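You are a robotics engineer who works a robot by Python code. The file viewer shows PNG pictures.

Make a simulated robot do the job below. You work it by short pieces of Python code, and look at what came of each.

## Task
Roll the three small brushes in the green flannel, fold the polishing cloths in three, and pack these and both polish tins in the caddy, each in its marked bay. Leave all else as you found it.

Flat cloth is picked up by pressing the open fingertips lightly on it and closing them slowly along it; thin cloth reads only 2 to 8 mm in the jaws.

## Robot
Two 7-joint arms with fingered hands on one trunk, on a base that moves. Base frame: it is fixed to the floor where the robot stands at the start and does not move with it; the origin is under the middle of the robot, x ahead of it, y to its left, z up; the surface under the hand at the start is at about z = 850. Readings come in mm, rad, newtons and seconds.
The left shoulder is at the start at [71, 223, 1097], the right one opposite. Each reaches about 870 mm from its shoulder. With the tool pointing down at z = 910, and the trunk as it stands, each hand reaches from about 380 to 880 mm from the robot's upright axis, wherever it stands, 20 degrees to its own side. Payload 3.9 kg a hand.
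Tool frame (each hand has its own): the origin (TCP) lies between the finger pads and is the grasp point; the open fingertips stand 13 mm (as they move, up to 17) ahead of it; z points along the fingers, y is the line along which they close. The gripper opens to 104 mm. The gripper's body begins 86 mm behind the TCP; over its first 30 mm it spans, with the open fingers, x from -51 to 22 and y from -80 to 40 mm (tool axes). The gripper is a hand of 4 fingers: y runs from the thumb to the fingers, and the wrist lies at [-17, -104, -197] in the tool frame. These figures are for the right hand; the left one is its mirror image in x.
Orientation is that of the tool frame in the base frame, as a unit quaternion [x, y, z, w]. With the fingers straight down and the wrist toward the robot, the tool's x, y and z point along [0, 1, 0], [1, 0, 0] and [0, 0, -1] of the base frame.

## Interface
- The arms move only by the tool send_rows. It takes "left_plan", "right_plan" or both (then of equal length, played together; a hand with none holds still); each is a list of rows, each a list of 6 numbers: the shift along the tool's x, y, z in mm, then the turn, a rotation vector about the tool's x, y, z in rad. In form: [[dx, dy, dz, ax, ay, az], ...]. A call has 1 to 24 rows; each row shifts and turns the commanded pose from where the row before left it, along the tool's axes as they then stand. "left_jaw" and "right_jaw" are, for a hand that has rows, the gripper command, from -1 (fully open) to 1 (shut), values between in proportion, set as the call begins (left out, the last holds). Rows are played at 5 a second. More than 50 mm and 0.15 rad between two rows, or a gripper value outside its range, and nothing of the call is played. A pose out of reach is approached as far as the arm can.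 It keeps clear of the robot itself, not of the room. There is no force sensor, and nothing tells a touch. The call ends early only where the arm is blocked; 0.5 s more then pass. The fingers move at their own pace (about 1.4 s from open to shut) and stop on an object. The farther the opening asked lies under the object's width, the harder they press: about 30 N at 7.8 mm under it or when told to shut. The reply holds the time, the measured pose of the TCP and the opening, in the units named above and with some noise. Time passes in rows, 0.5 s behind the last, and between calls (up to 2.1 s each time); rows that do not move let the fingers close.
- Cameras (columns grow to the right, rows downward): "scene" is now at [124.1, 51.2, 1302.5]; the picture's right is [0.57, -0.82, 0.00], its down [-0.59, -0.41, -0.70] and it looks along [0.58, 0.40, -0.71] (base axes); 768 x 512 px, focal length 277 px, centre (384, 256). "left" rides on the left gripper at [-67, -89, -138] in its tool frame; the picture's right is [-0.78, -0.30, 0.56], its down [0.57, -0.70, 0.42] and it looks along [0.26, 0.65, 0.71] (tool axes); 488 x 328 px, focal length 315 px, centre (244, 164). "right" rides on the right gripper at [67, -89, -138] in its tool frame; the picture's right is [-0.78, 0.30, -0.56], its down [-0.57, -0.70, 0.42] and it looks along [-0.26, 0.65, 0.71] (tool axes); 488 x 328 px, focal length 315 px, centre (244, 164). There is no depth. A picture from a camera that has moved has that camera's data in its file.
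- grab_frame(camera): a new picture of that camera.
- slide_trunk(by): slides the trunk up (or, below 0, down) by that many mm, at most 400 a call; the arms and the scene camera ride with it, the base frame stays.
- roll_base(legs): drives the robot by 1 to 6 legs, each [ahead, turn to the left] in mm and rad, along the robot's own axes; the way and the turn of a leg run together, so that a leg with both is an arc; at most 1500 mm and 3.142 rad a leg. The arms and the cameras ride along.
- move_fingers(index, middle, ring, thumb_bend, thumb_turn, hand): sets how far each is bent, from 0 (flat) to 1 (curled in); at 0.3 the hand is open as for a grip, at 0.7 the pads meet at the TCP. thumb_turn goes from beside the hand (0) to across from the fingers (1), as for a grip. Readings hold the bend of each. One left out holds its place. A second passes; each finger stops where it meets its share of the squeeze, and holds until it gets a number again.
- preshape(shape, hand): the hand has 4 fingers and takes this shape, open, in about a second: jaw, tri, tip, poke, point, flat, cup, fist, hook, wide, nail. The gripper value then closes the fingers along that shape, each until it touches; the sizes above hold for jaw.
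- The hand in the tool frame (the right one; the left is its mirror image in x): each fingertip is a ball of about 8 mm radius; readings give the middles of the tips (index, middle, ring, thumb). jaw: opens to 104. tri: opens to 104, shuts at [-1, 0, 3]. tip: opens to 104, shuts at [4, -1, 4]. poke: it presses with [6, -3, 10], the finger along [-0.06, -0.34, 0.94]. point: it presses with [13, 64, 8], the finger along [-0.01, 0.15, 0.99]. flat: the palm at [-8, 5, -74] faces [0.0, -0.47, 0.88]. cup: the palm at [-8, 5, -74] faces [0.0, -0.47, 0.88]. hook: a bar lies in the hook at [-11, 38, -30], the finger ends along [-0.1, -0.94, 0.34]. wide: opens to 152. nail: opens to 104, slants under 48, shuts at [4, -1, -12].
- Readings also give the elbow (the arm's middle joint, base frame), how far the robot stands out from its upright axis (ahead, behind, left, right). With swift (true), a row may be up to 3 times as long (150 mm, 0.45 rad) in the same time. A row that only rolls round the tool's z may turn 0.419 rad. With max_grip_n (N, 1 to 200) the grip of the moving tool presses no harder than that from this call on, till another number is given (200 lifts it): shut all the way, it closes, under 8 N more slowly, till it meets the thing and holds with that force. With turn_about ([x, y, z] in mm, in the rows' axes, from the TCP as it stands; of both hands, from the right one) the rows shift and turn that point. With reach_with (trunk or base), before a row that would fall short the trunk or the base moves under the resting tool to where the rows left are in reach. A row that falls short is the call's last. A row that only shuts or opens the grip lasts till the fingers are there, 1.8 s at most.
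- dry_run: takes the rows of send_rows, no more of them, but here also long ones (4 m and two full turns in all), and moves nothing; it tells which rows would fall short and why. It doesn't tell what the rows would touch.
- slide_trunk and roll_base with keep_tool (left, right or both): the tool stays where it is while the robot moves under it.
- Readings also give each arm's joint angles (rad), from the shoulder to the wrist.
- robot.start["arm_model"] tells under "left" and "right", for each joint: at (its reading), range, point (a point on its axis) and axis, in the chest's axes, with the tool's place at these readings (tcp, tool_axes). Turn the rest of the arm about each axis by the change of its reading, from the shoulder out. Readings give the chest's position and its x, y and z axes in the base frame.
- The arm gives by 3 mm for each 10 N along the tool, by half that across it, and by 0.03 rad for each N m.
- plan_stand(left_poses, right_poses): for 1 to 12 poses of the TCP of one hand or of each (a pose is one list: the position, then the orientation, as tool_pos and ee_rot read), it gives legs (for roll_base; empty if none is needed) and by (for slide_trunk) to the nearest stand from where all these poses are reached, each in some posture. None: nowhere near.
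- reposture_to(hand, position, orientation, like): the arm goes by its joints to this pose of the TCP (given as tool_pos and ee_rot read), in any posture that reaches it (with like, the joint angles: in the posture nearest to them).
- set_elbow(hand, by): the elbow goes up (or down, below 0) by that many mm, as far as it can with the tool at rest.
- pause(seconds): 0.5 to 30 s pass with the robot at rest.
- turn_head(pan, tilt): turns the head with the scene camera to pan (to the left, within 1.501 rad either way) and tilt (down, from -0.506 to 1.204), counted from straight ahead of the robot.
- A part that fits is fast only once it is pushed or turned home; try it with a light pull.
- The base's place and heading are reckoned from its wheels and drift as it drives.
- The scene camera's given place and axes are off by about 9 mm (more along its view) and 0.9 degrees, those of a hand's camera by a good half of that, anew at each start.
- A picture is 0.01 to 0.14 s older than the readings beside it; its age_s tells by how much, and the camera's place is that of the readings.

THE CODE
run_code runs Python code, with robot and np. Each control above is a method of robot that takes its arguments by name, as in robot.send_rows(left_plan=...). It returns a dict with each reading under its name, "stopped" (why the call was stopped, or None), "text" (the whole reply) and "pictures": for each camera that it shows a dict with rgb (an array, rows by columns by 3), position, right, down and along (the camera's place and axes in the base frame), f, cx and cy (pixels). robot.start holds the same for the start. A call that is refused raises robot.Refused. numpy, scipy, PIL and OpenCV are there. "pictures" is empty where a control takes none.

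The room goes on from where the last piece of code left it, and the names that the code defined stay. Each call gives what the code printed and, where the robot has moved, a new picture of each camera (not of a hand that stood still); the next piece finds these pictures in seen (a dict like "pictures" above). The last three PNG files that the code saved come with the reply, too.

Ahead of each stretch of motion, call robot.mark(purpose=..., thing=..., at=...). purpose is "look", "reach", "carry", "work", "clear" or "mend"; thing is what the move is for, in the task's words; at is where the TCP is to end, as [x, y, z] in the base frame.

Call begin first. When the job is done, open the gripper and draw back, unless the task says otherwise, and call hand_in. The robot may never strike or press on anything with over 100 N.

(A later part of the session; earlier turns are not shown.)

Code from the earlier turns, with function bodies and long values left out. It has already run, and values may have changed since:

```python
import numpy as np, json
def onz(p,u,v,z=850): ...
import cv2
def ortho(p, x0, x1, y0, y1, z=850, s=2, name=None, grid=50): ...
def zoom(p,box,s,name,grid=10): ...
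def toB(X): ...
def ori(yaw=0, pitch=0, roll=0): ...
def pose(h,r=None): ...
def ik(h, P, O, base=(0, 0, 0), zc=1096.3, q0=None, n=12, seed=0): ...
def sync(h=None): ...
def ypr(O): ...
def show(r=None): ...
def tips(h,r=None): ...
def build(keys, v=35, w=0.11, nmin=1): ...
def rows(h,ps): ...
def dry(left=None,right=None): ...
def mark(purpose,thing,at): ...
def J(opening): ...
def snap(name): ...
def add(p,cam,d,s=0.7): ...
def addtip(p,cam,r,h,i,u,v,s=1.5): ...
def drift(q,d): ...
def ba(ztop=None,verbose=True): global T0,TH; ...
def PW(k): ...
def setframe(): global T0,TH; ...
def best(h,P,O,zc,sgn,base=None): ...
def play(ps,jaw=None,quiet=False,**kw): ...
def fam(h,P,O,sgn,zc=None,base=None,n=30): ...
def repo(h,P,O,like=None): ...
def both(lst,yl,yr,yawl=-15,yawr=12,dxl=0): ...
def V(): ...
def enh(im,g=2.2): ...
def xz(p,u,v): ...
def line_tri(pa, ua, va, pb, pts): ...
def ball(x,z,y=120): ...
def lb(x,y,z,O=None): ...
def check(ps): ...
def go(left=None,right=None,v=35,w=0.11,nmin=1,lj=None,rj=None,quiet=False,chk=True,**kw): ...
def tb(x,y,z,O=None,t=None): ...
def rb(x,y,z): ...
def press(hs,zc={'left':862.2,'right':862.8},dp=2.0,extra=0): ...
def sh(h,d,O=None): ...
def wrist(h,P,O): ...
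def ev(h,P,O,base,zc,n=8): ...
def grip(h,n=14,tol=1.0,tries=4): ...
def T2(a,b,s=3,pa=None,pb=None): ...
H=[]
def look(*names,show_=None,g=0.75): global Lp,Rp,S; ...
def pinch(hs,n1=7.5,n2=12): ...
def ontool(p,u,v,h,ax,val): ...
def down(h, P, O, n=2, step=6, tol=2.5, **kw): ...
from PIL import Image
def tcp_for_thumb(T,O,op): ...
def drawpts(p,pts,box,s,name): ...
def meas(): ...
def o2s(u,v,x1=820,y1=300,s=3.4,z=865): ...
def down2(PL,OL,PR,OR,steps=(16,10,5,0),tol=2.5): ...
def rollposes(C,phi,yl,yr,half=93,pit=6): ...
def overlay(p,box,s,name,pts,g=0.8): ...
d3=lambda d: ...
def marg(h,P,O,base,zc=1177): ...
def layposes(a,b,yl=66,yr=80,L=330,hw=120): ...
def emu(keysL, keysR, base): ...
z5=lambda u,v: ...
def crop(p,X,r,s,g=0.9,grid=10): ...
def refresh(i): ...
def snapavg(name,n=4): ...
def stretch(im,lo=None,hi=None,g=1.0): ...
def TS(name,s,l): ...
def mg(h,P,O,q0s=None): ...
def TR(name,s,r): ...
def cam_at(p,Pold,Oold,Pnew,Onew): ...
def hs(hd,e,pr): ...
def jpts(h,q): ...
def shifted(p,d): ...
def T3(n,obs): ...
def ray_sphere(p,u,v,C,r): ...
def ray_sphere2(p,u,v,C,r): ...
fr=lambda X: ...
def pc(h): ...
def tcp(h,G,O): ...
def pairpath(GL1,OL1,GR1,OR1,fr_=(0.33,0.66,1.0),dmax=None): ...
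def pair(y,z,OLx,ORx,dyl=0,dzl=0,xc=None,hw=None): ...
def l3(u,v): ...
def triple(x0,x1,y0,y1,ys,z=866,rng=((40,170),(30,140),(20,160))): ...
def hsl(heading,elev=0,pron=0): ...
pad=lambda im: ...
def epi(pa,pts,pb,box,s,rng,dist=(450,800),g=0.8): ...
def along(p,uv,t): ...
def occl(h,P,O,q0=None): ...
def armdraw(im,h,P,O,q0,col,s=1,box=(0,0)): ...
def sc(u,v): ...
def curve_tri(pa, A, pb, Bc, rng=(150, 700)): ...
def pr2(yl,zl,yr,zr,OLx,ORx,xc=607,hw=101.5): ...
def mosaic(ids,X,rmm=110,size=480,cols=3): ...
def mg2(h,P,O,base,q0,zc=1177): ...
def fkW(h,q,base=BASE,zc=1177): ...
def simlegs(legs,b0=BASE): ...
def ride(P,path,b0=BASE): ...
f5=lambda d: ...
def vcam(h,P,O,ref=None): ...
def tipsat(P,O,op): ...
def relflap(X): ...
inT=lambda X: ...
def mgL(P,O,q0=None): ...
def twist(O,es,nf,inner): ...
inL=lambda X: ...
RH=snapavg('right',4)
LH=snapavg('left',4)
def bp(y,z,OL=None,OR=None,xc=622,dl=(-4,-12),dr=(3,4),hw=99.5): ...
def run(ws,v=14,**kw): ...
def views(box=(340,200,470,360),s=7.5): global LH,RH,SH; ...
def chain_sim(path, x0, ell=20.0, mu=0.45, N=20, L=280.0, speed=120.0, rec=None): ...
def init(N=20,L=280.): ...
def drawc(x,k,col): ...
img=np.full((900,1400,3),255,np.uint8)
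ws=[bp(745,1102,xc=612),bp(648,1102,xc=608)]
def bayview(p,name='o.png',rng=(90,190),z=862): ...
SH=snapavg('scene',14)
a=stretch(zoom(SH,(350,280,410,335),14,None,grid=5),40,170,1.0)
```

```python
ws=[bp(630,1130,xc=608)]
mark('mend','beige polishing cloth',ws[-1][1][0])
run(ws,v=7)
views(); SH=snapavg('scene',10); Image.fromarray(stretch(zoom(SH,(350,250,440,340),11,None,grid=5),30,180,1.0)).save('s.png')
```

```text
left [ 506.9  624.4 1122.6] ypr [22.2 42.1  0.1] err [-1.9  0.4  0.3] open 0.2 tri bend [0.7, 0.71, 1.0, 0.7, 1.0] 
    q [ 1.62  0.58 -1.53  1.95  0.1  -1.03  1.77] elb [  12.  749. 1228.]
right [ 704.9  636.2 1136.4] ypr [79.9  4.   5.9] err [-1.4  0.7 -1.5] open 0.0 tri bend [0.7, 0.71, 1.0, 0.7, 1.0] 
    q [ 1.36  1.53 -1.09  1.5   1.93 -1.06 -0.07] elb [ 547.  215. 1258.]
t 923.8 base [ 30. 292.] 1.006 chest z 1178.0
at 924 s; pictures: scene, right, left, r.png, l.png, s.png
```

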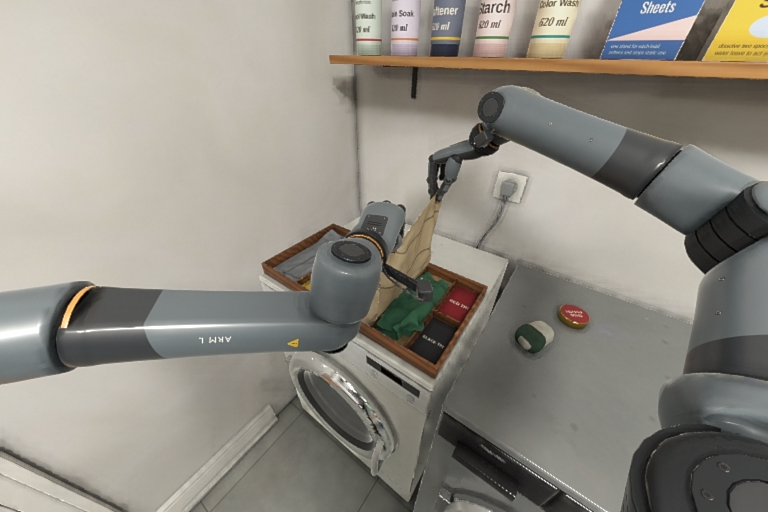

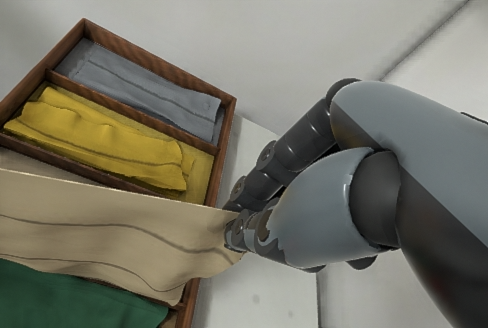

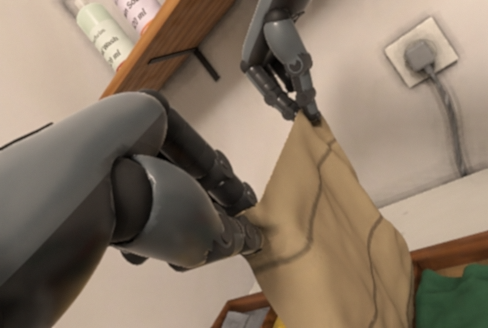

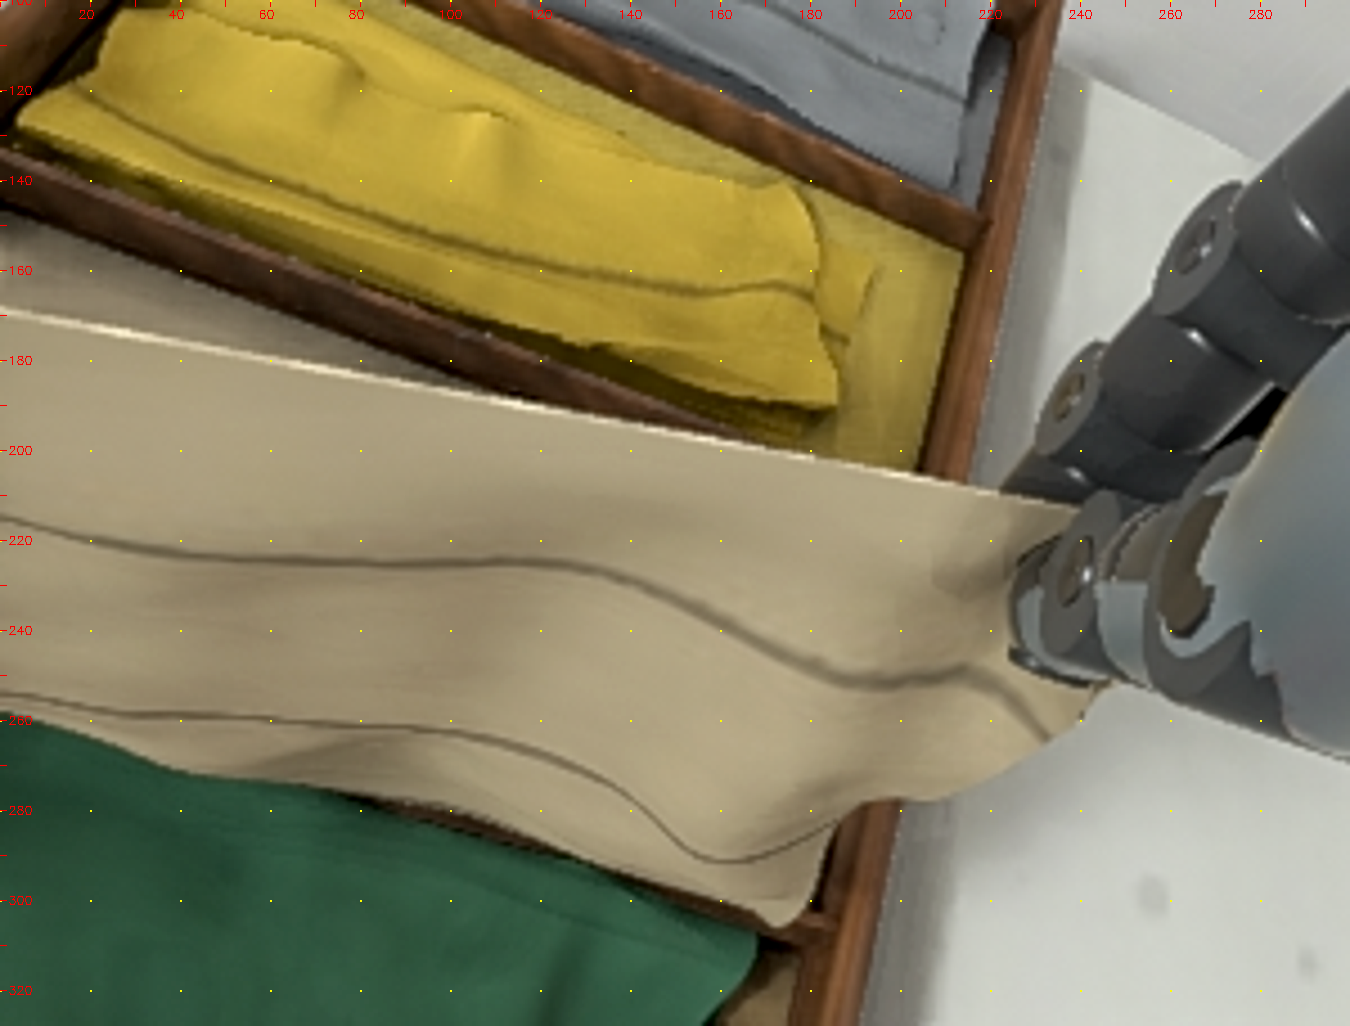

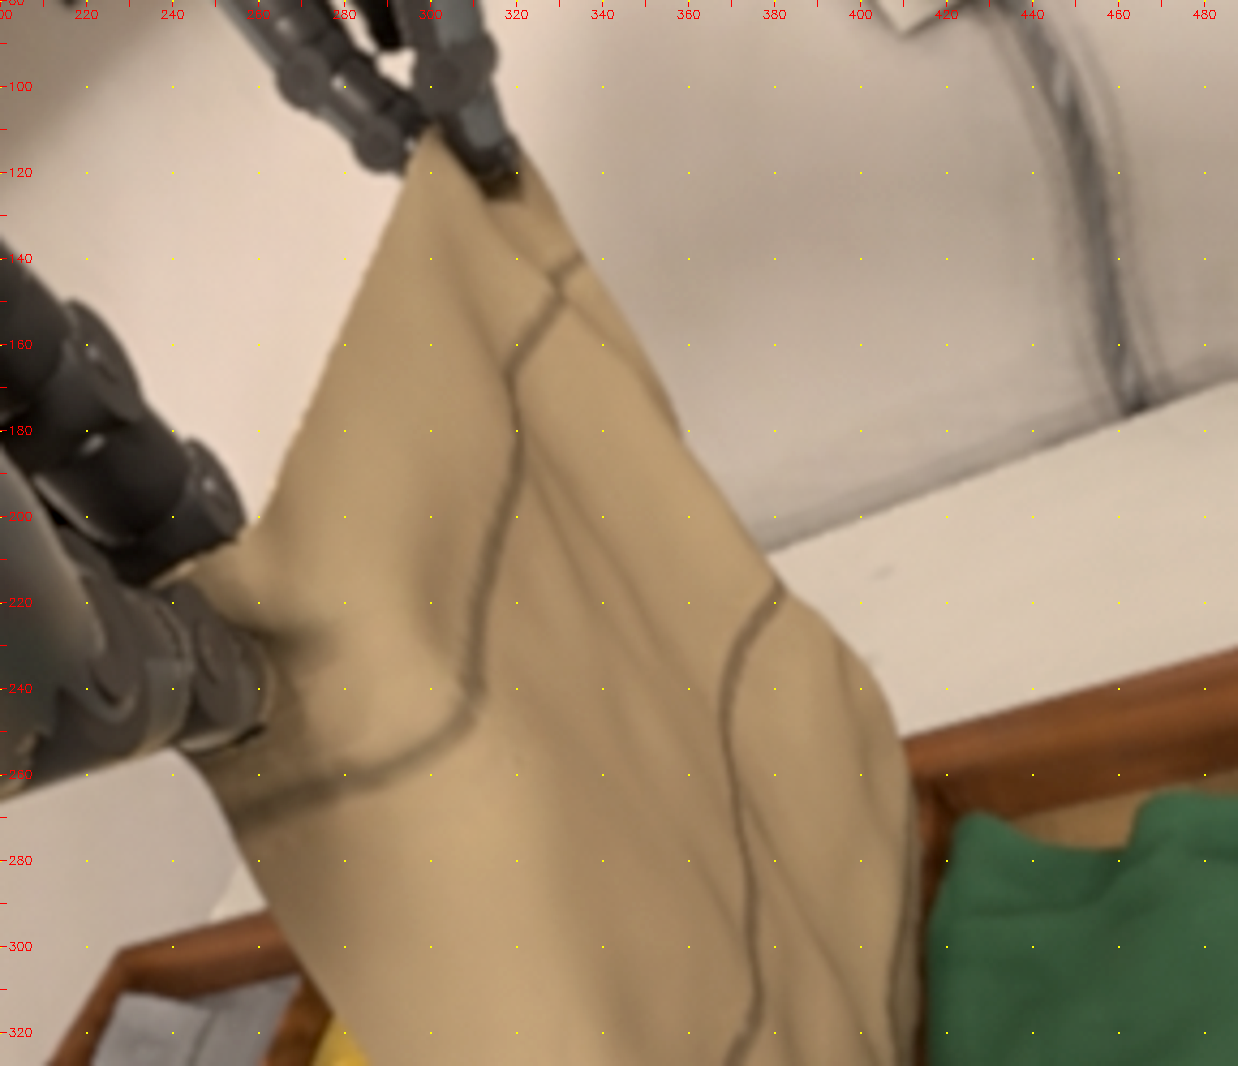

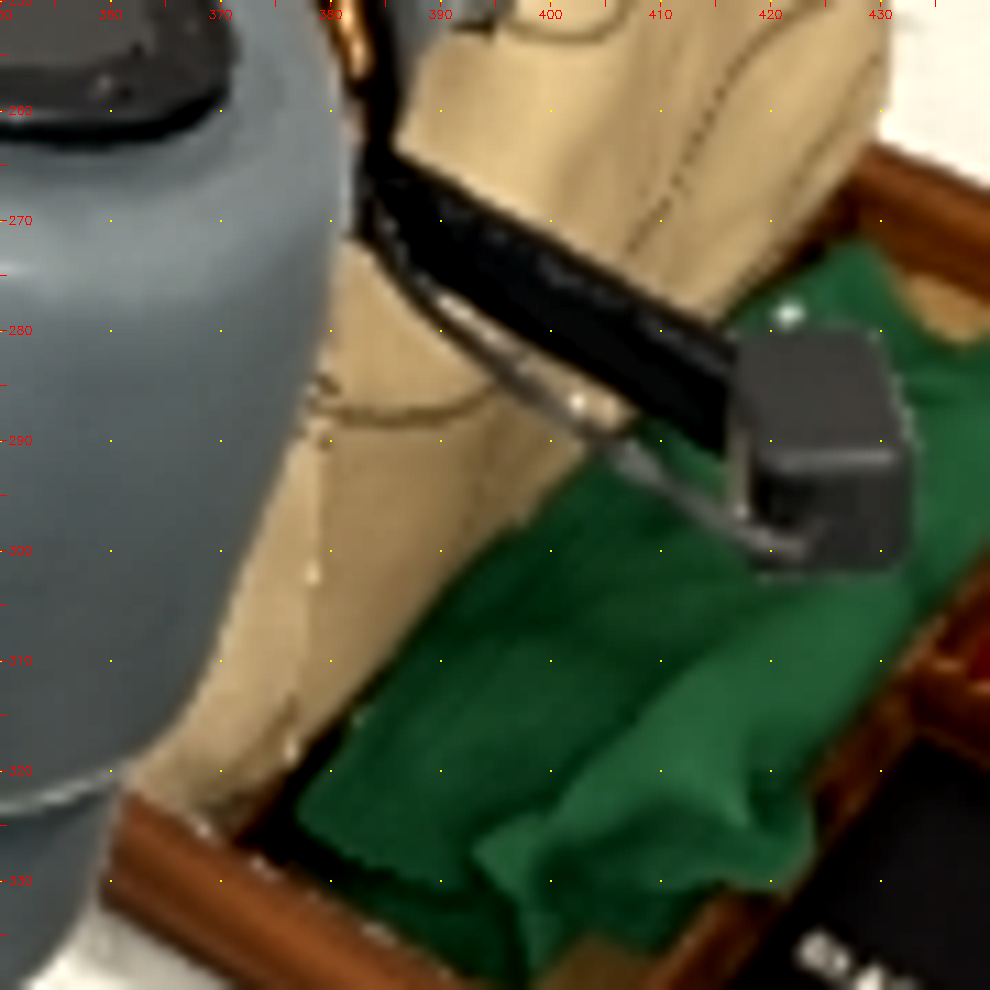

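```python
print(onz(SH,367,322,861))
run([bp(634,1146,xc=607)],v=6,quiet=True)
ws=[bp(655,1137,xc=607),bp(688,1131,xc=608),bp(716,1124,xc=609),bp(740,1109,xc=610)]
mark('work','beige polishing cloth',ws[-1][1][0])
run(ws,v=9)
views(); SH=snapavg('scene',10); bayview(SH,rng=(70,190));
```

```text
[497.18762428 689.54265818 861.        ]
left [ 509.7  734.9 1102.1] ypr [22.1 42.2  0.2] err [-1.1  1.   0.8] open 0.2 tri bend [0.7, 0.71, 1.0, 0.7, 1.0] 
    q [ 1.51  0.71 -1.53  1.77  0.   -0.73  1.75] elb [ -25.  766. 1206.]
right [ 706.6  745.4 1115.9] ypr [79.9  4.   5.9] err [-1.7 -0.1 -1. ] open 0.0 tri bend [0.7, 0.71, 1.0, 0.7, 1.0] 
    q [ 1.47  1.14 -1.15  1.1   1.81 -1.07 -0.09] elb [ 543.  326. 1244.]
t 928.4 base [ 30. 292.] 1.006 chest z 1176.5
at 929 s; pictures: scene, right, left, r.png, l.png, o.png
```

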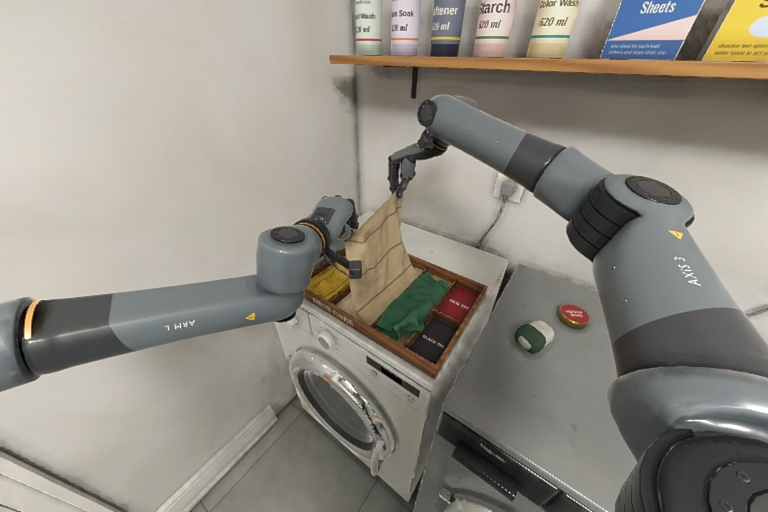

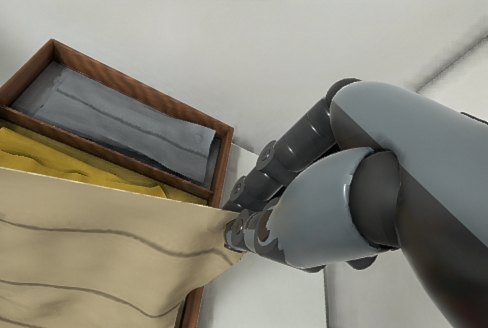

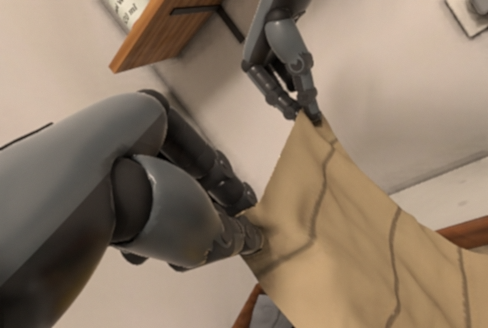

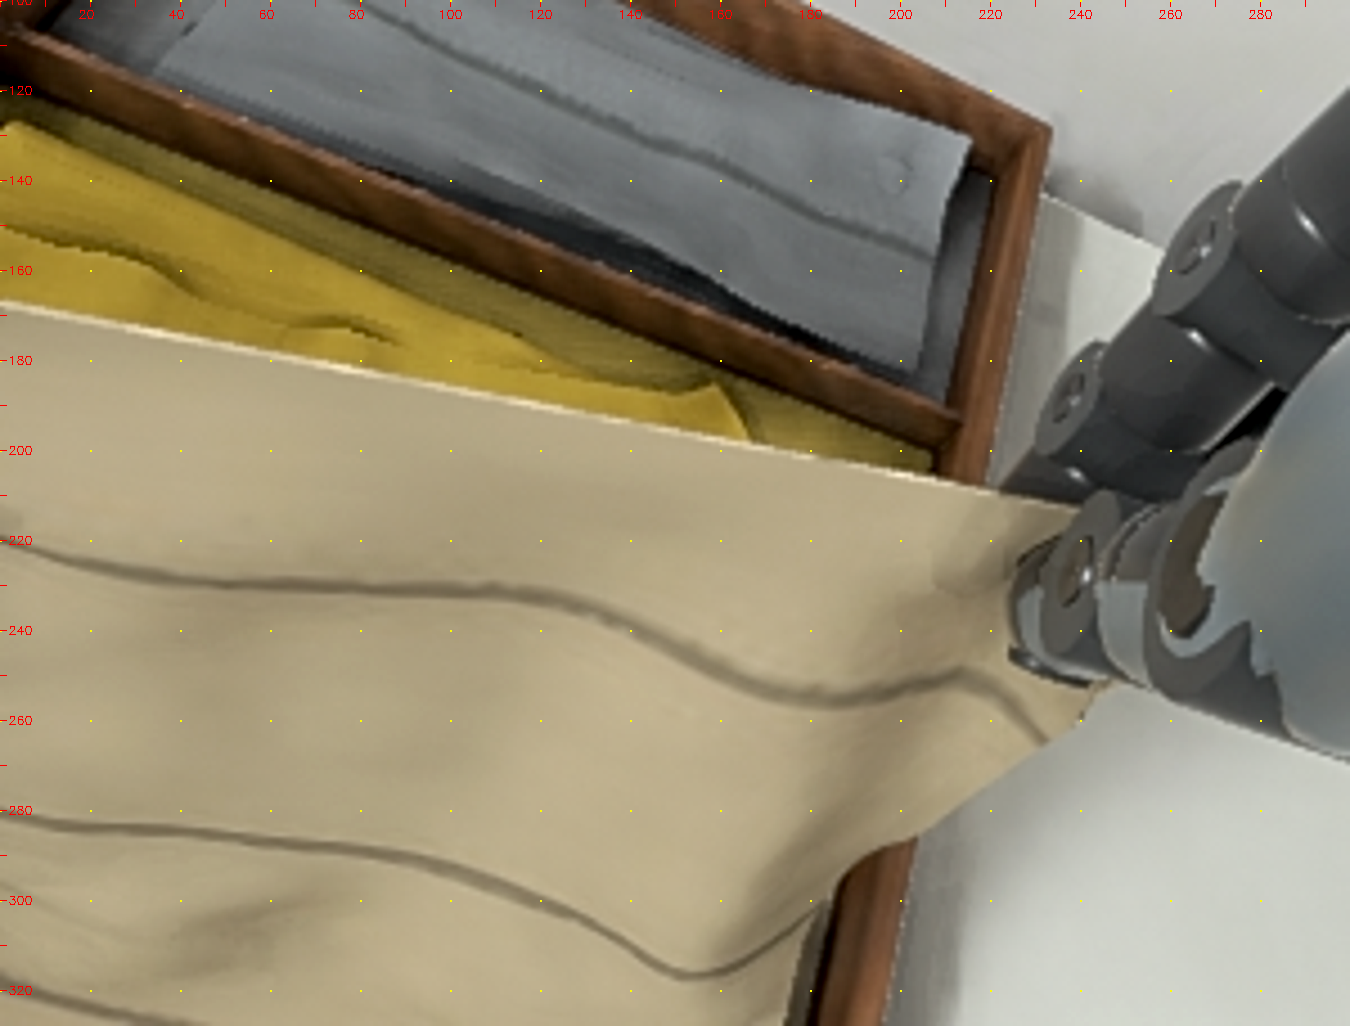

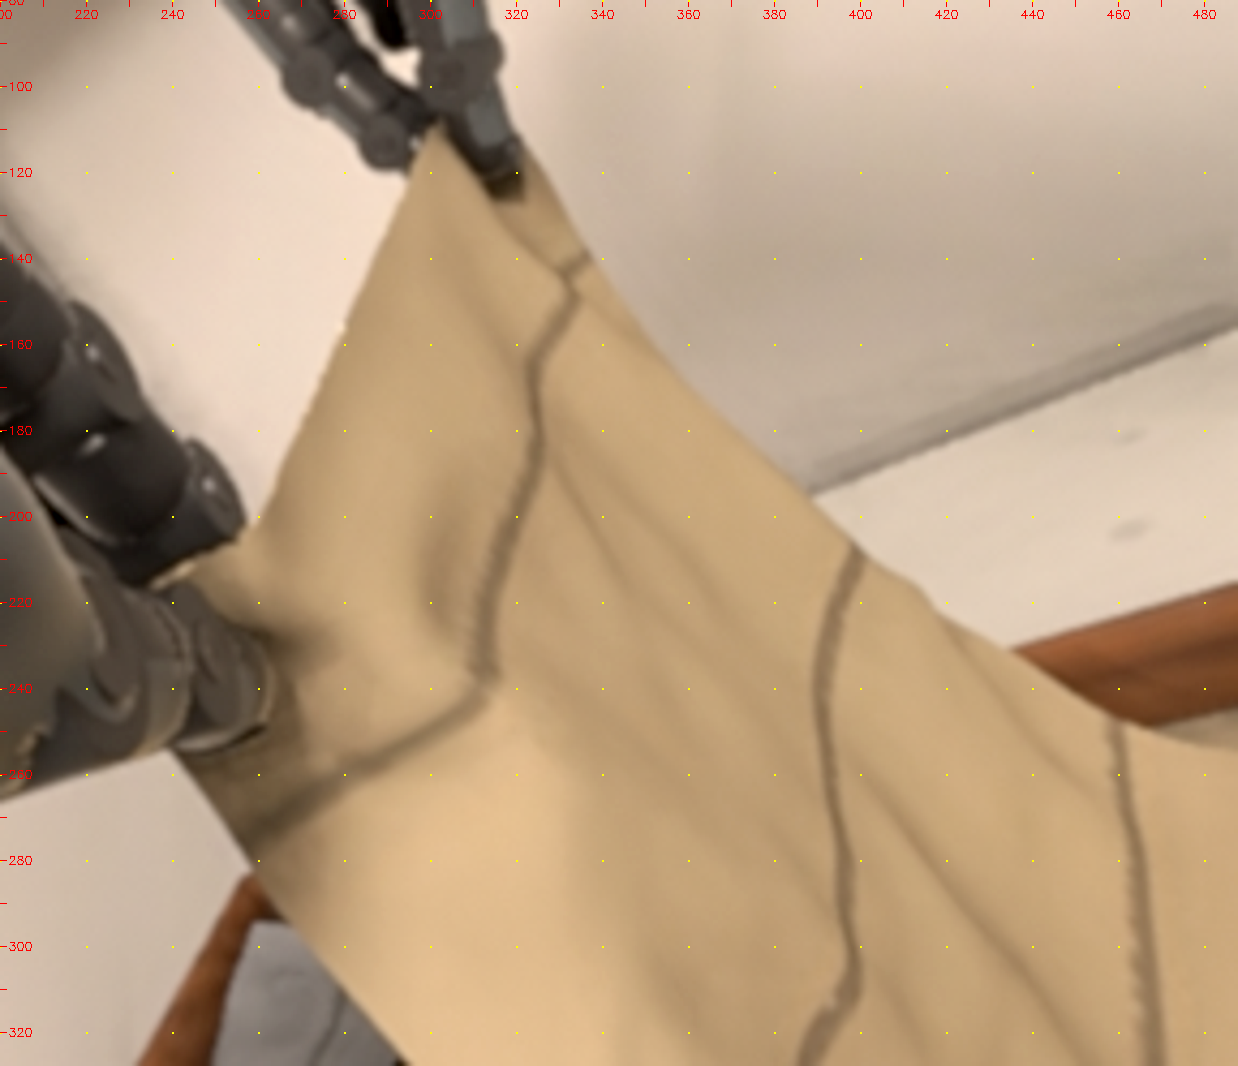

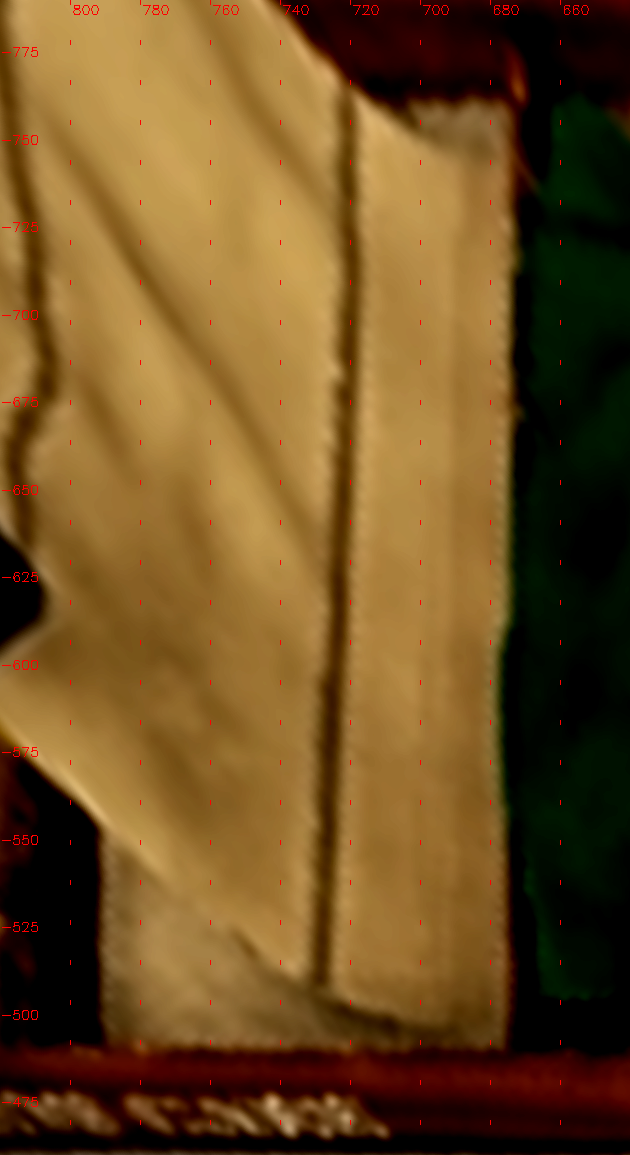

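```python
cands=[p for p in H[-60:] if p['rgb'].shape[1]==488 and abs(p['position'][2]-1245)<25 and p['position'][0]>600 and p['position'][1]<600]
print([p['position'].round().tolist() for p in cands])
p=cands[-1]
im=np.ascontiguousarray(stretch(ortho(p,460,790,780,945,z=869,s=3.5,grid=0),20,200))
for y in range(800,940,20):
    c=int((945-y)*3.5)
    for r in range(0,im.shape[0],40): cv2.line(im,(c,r),(c,r+4),(255,0,0),1)
    cv2.putText(im,str(y),(c+2,14),0,0.45,(255,0,0),1)
for x in range(475,790,25): cv2.putText(im,'-'+str(x),(0,int((790-x)*3.5)+4),0,0.45,(255,0,0),1)
Image.fromarray(im).save('o.png')
```

```text
[[636.0, 569.0, 1247.0]]
at 929 s; pictures: o.png
```

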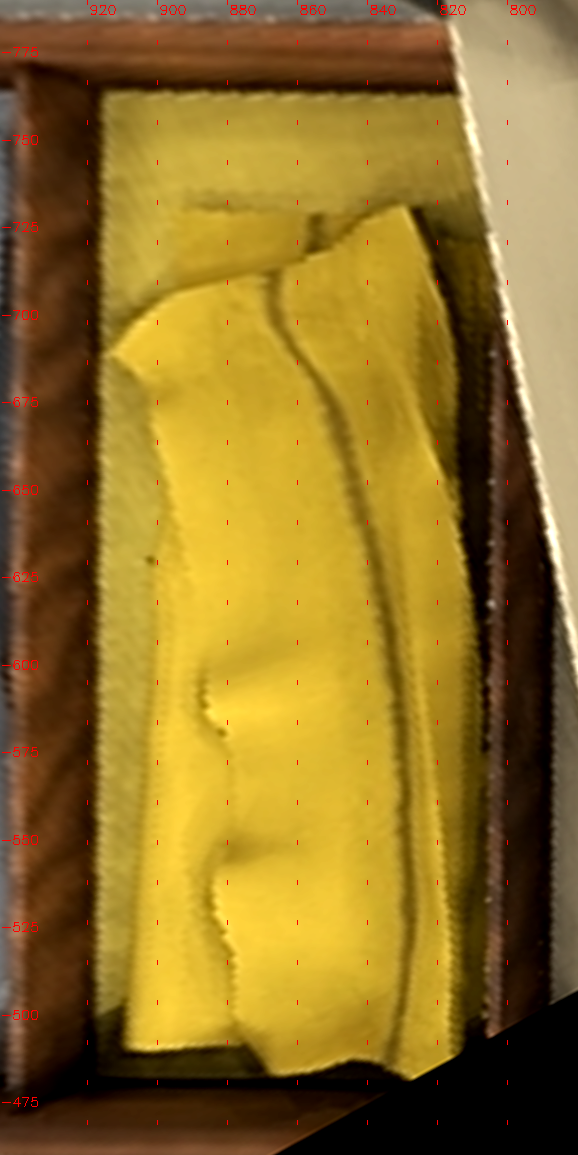

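```python
ws=[bp(775,1086,xc=612),bp(773,1053,xc=613),bp(748,1025,xc=614),bp(716,1000,xc=615)]
mark('work','beige polishing cloth',ws[-1][1][0])
run(ws,v=10)
views(box=(330,220,450,350),s=9)
```

```text
left [514.1 709.5 994.5] ypr [22.2 42.   0.1] err [-1.7 -0.4  2.2] open 0.2 tri bend [0.7, 0.71, 1.0, 0.7, 1.0] 
    q [ 1.28  0.56 -1.55  1.66 -0.3  -0.76  1.84] elb [ -11.  752. 1125.]
right [ 711.4  721.6 1006. ] ypr [79.9  4.1  5.9] err [-1.9  0.1 -1.9] open 0.0 tri bend [0.7, 0.71, 1.0, 0.7, 1.0] 
    q [ 1.23  1.21 -1.13  1.27  1.78 -0.87 -0.1 ] elb [ 550.  293. 1204.]
t 932.4 base [ 30. 292.] 1.006 chest z 1177.6
at 933 s; pictures: scene, right, left, s.png, r.png, l.png
```

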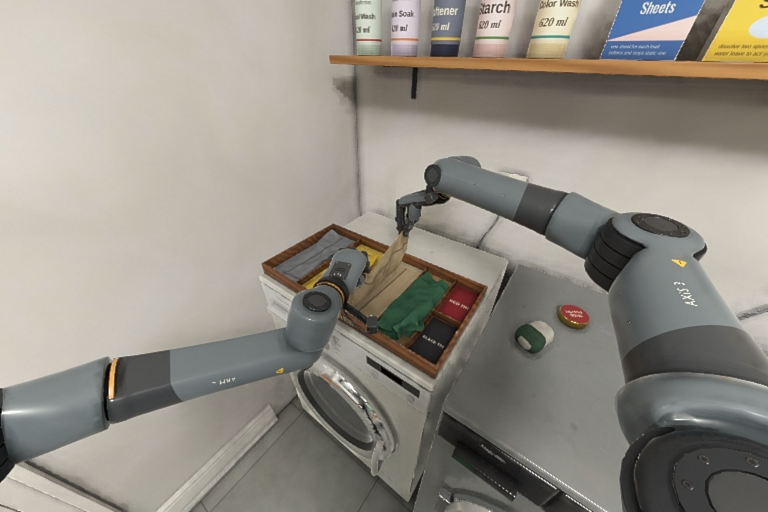

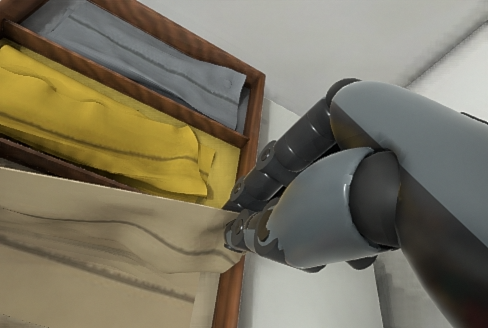

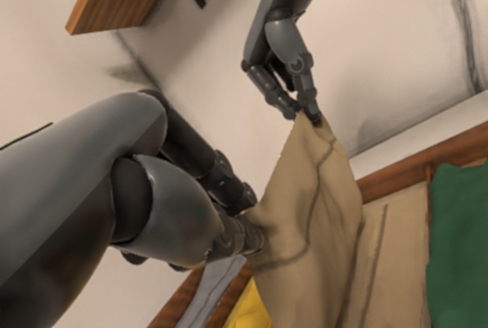

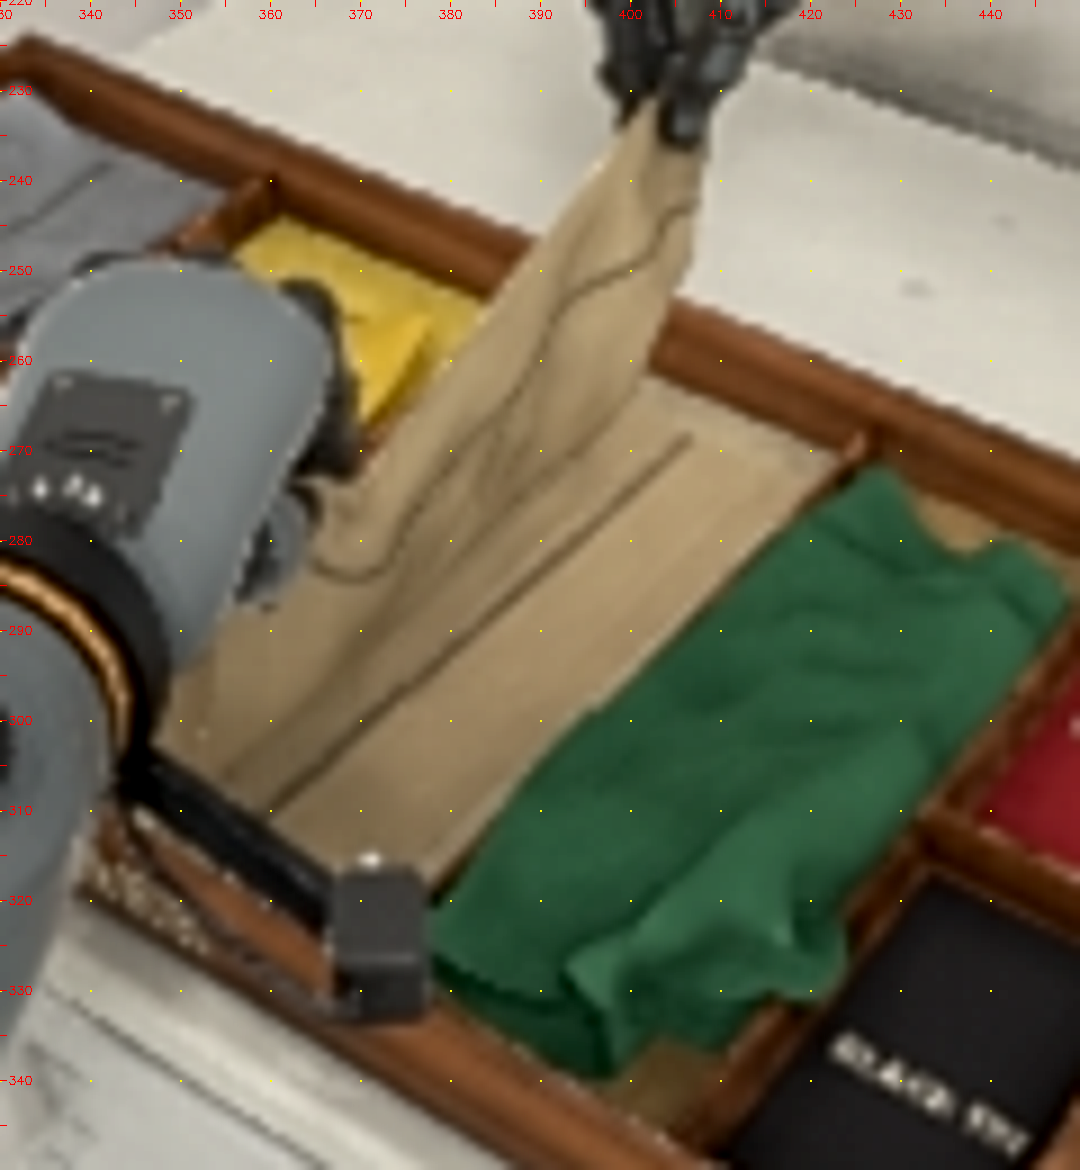

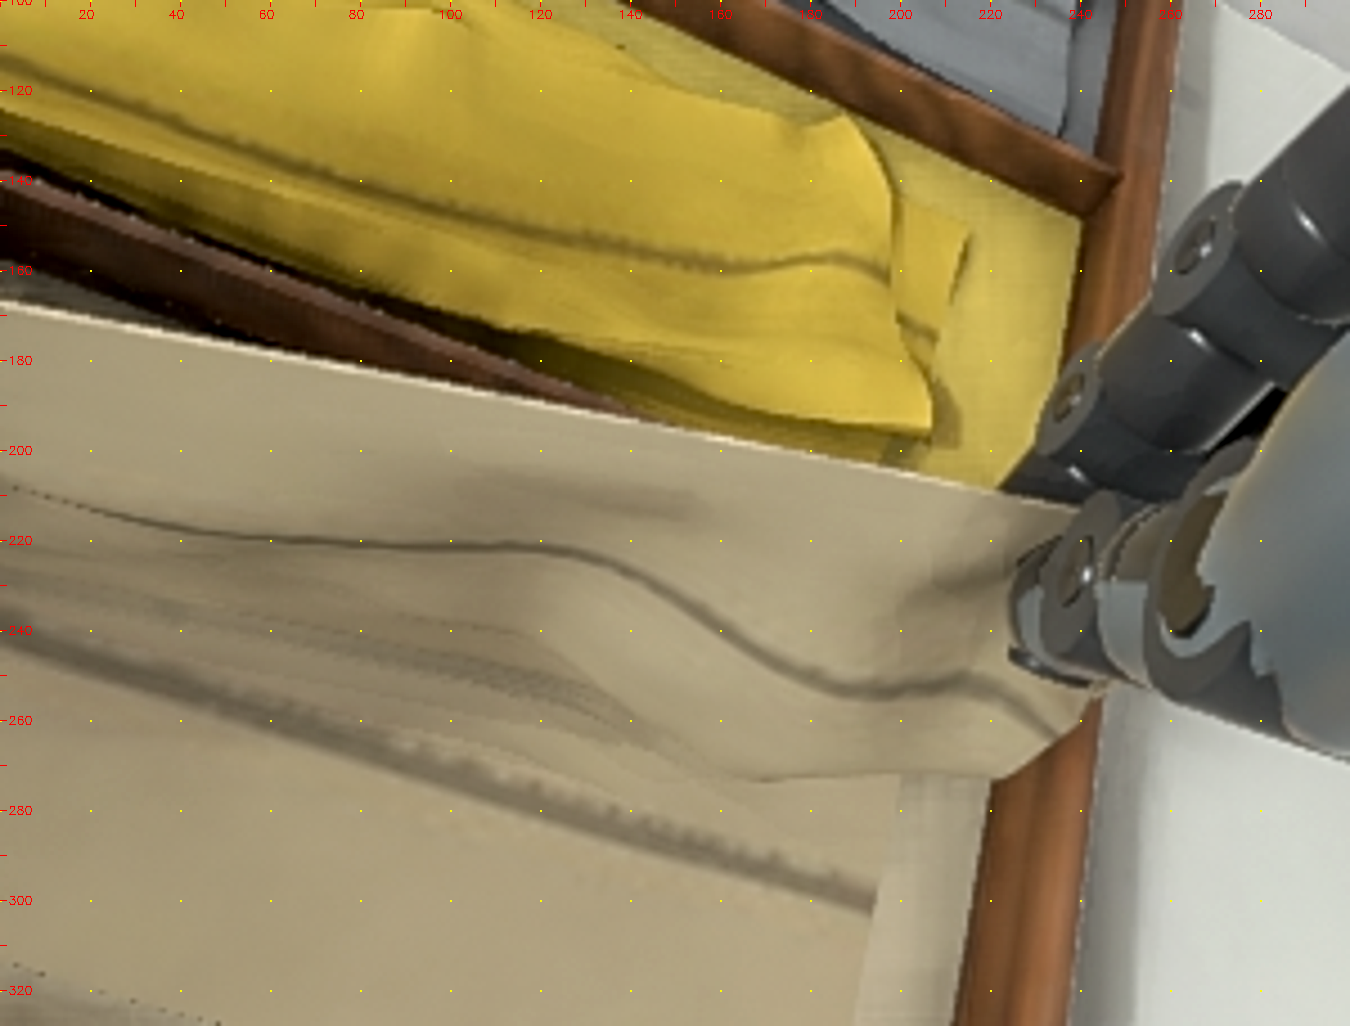

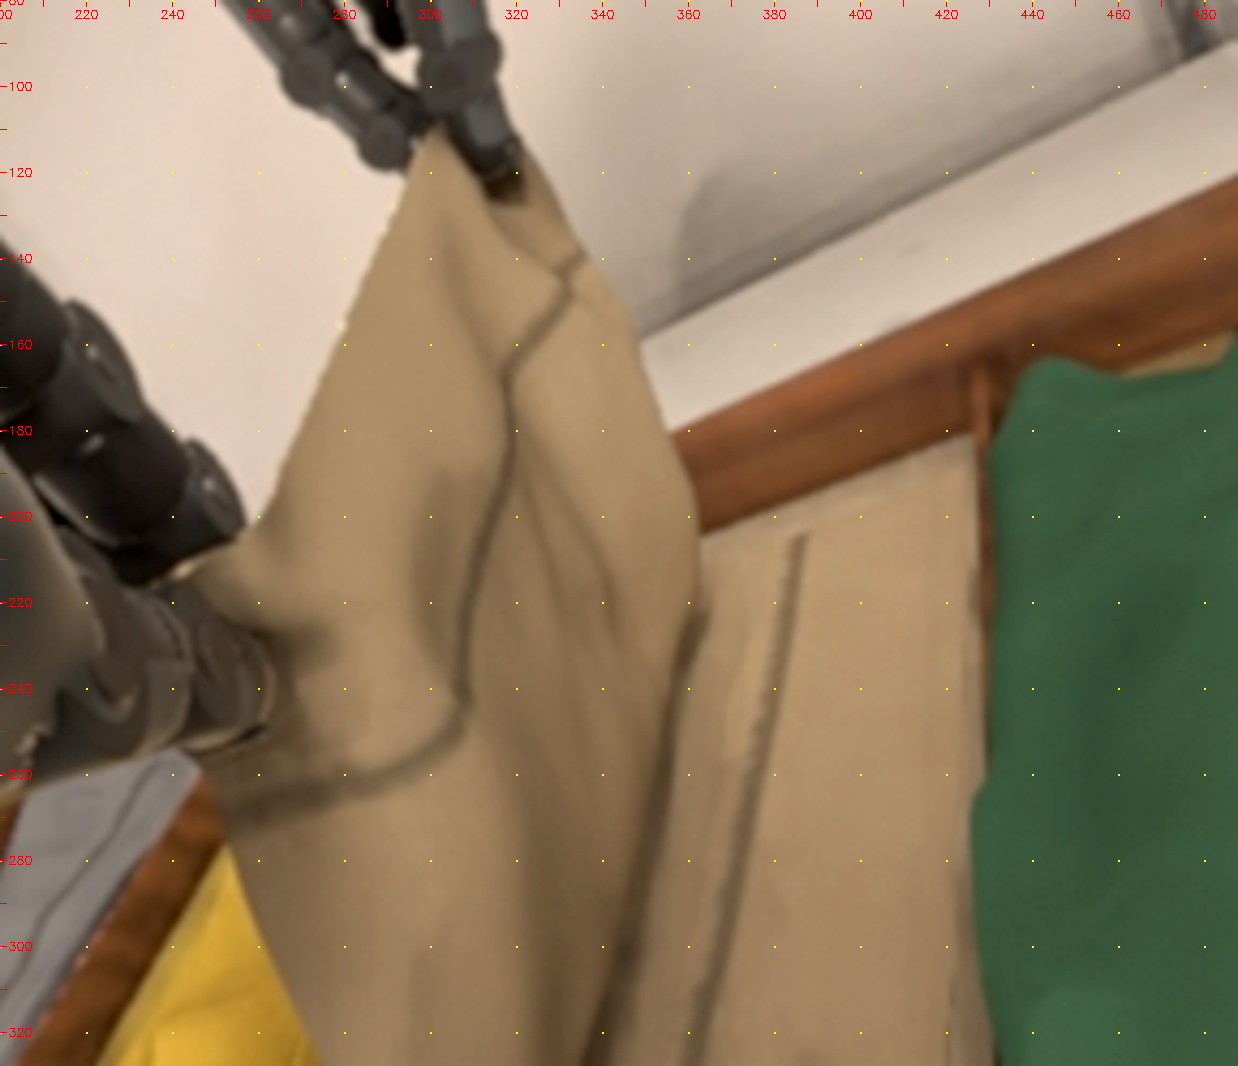

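```python
for uv in ((406.5,268.5),(380,291),(360,310)): print('s1',onz(SH,*uv,862).round())
for uv in ((386,205),(375,270),(361,327)): print('s1L',onz(LH,*uv,862).round())
for uv in ((194,302),(100,273),(5,241)): print('s1R',onz(RH,*uv,862).round())
for uv in ((5,314),(48,327)): print('edgeR',onz(RH,*uv,862).round())
M=curve_tri(LH,[(362,226),(357,245),(352,275),(345,302),(338,326)],SH,[(401,263),(394,271),(384,279),(374,289),(364,298),(354,307)],rng=(200,450))
M=curve_tri(LH,[(362,226),(357,245),(352,275),(345,302)],RH,[(0,228),(60,240),(100,247),(135,258),(165,273),(200,272)],rng=(200,450))
```

```text
s1 [740. 723. 862.]
s1 [607. 729. 862.]
s1 [518. 729. 862.]
s1L [734. 722. 862.]
s1L [624. 723. 862.]
s1L [562. 727. 862.]
s1R [741. 721. 862.]
s1R [657. 724. 862.]
s1R [585. 728. 862.]
edgeR [609. 682. 862.]
edgeR [638. 680. 862.]
(362, 226) [693.4 742.8 869.2] 0.1
(357, 245) [667.8 747.8 864.3] 0.1
(352, 275) [637.2 755.7 852.7] 0.1
(345, 302) [591.6 748.1 861.6] 0.1
(338, 326) [564.6 747.7 863.4] 0.2
(362, 226) [684.2 738.  874.3] 0.1
(357, 245) [654.5 740.1 872.6] 0.2
(352, 275) [604.1 733.1 877.3] 0.2
(345, 302) [577.1 736.5 874.2] 6.7
at 933 s; pictures: none, as the robot has not moved
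```

```python
ws=[bp(701,1006,xc=616),bp(683,988,xc=616),bp(670,968,xc=616)]
mark('work','beige polishing cloth',ws[-1][1][0])
run(ws,v=8)
views(box=(330,220,450,350),s=9)
Image.fromarray(stretch(zoom(RH,(0,60,300,328),4.2,None),10,230,0.85)).save('r.png')
```

```text
left [514.1 664.7 961. ] ypr [22.2 42.   0.1] err [-2.7  0.7  0.7] open 0.2 tri bend [0.7, 0.71, 1.0, 0.7, 1.0] 
    q [ 1.24  0.47 -1.6   1.66 -0.36 -0.87  1.87] elb [   4.  742. 1104.]
right [712.5 674.  975.5] ypr [79.9  4.   5.9] err [-1.8 -1.5 -0.4] open 0.0 tri bend [0.7, 0.71, 1.0, 0.7, 1.0] 
    q [ 1.14  1.36 -1.16  1.43  1.83 -0.77 -0.12] elb [ 556.  247. 1203.]
t 935.0 base [ 30. 292.] 1.006 chest z 1177.2
at 935 s; pictures: scene, right, left, s.png, l.png, r.png
```

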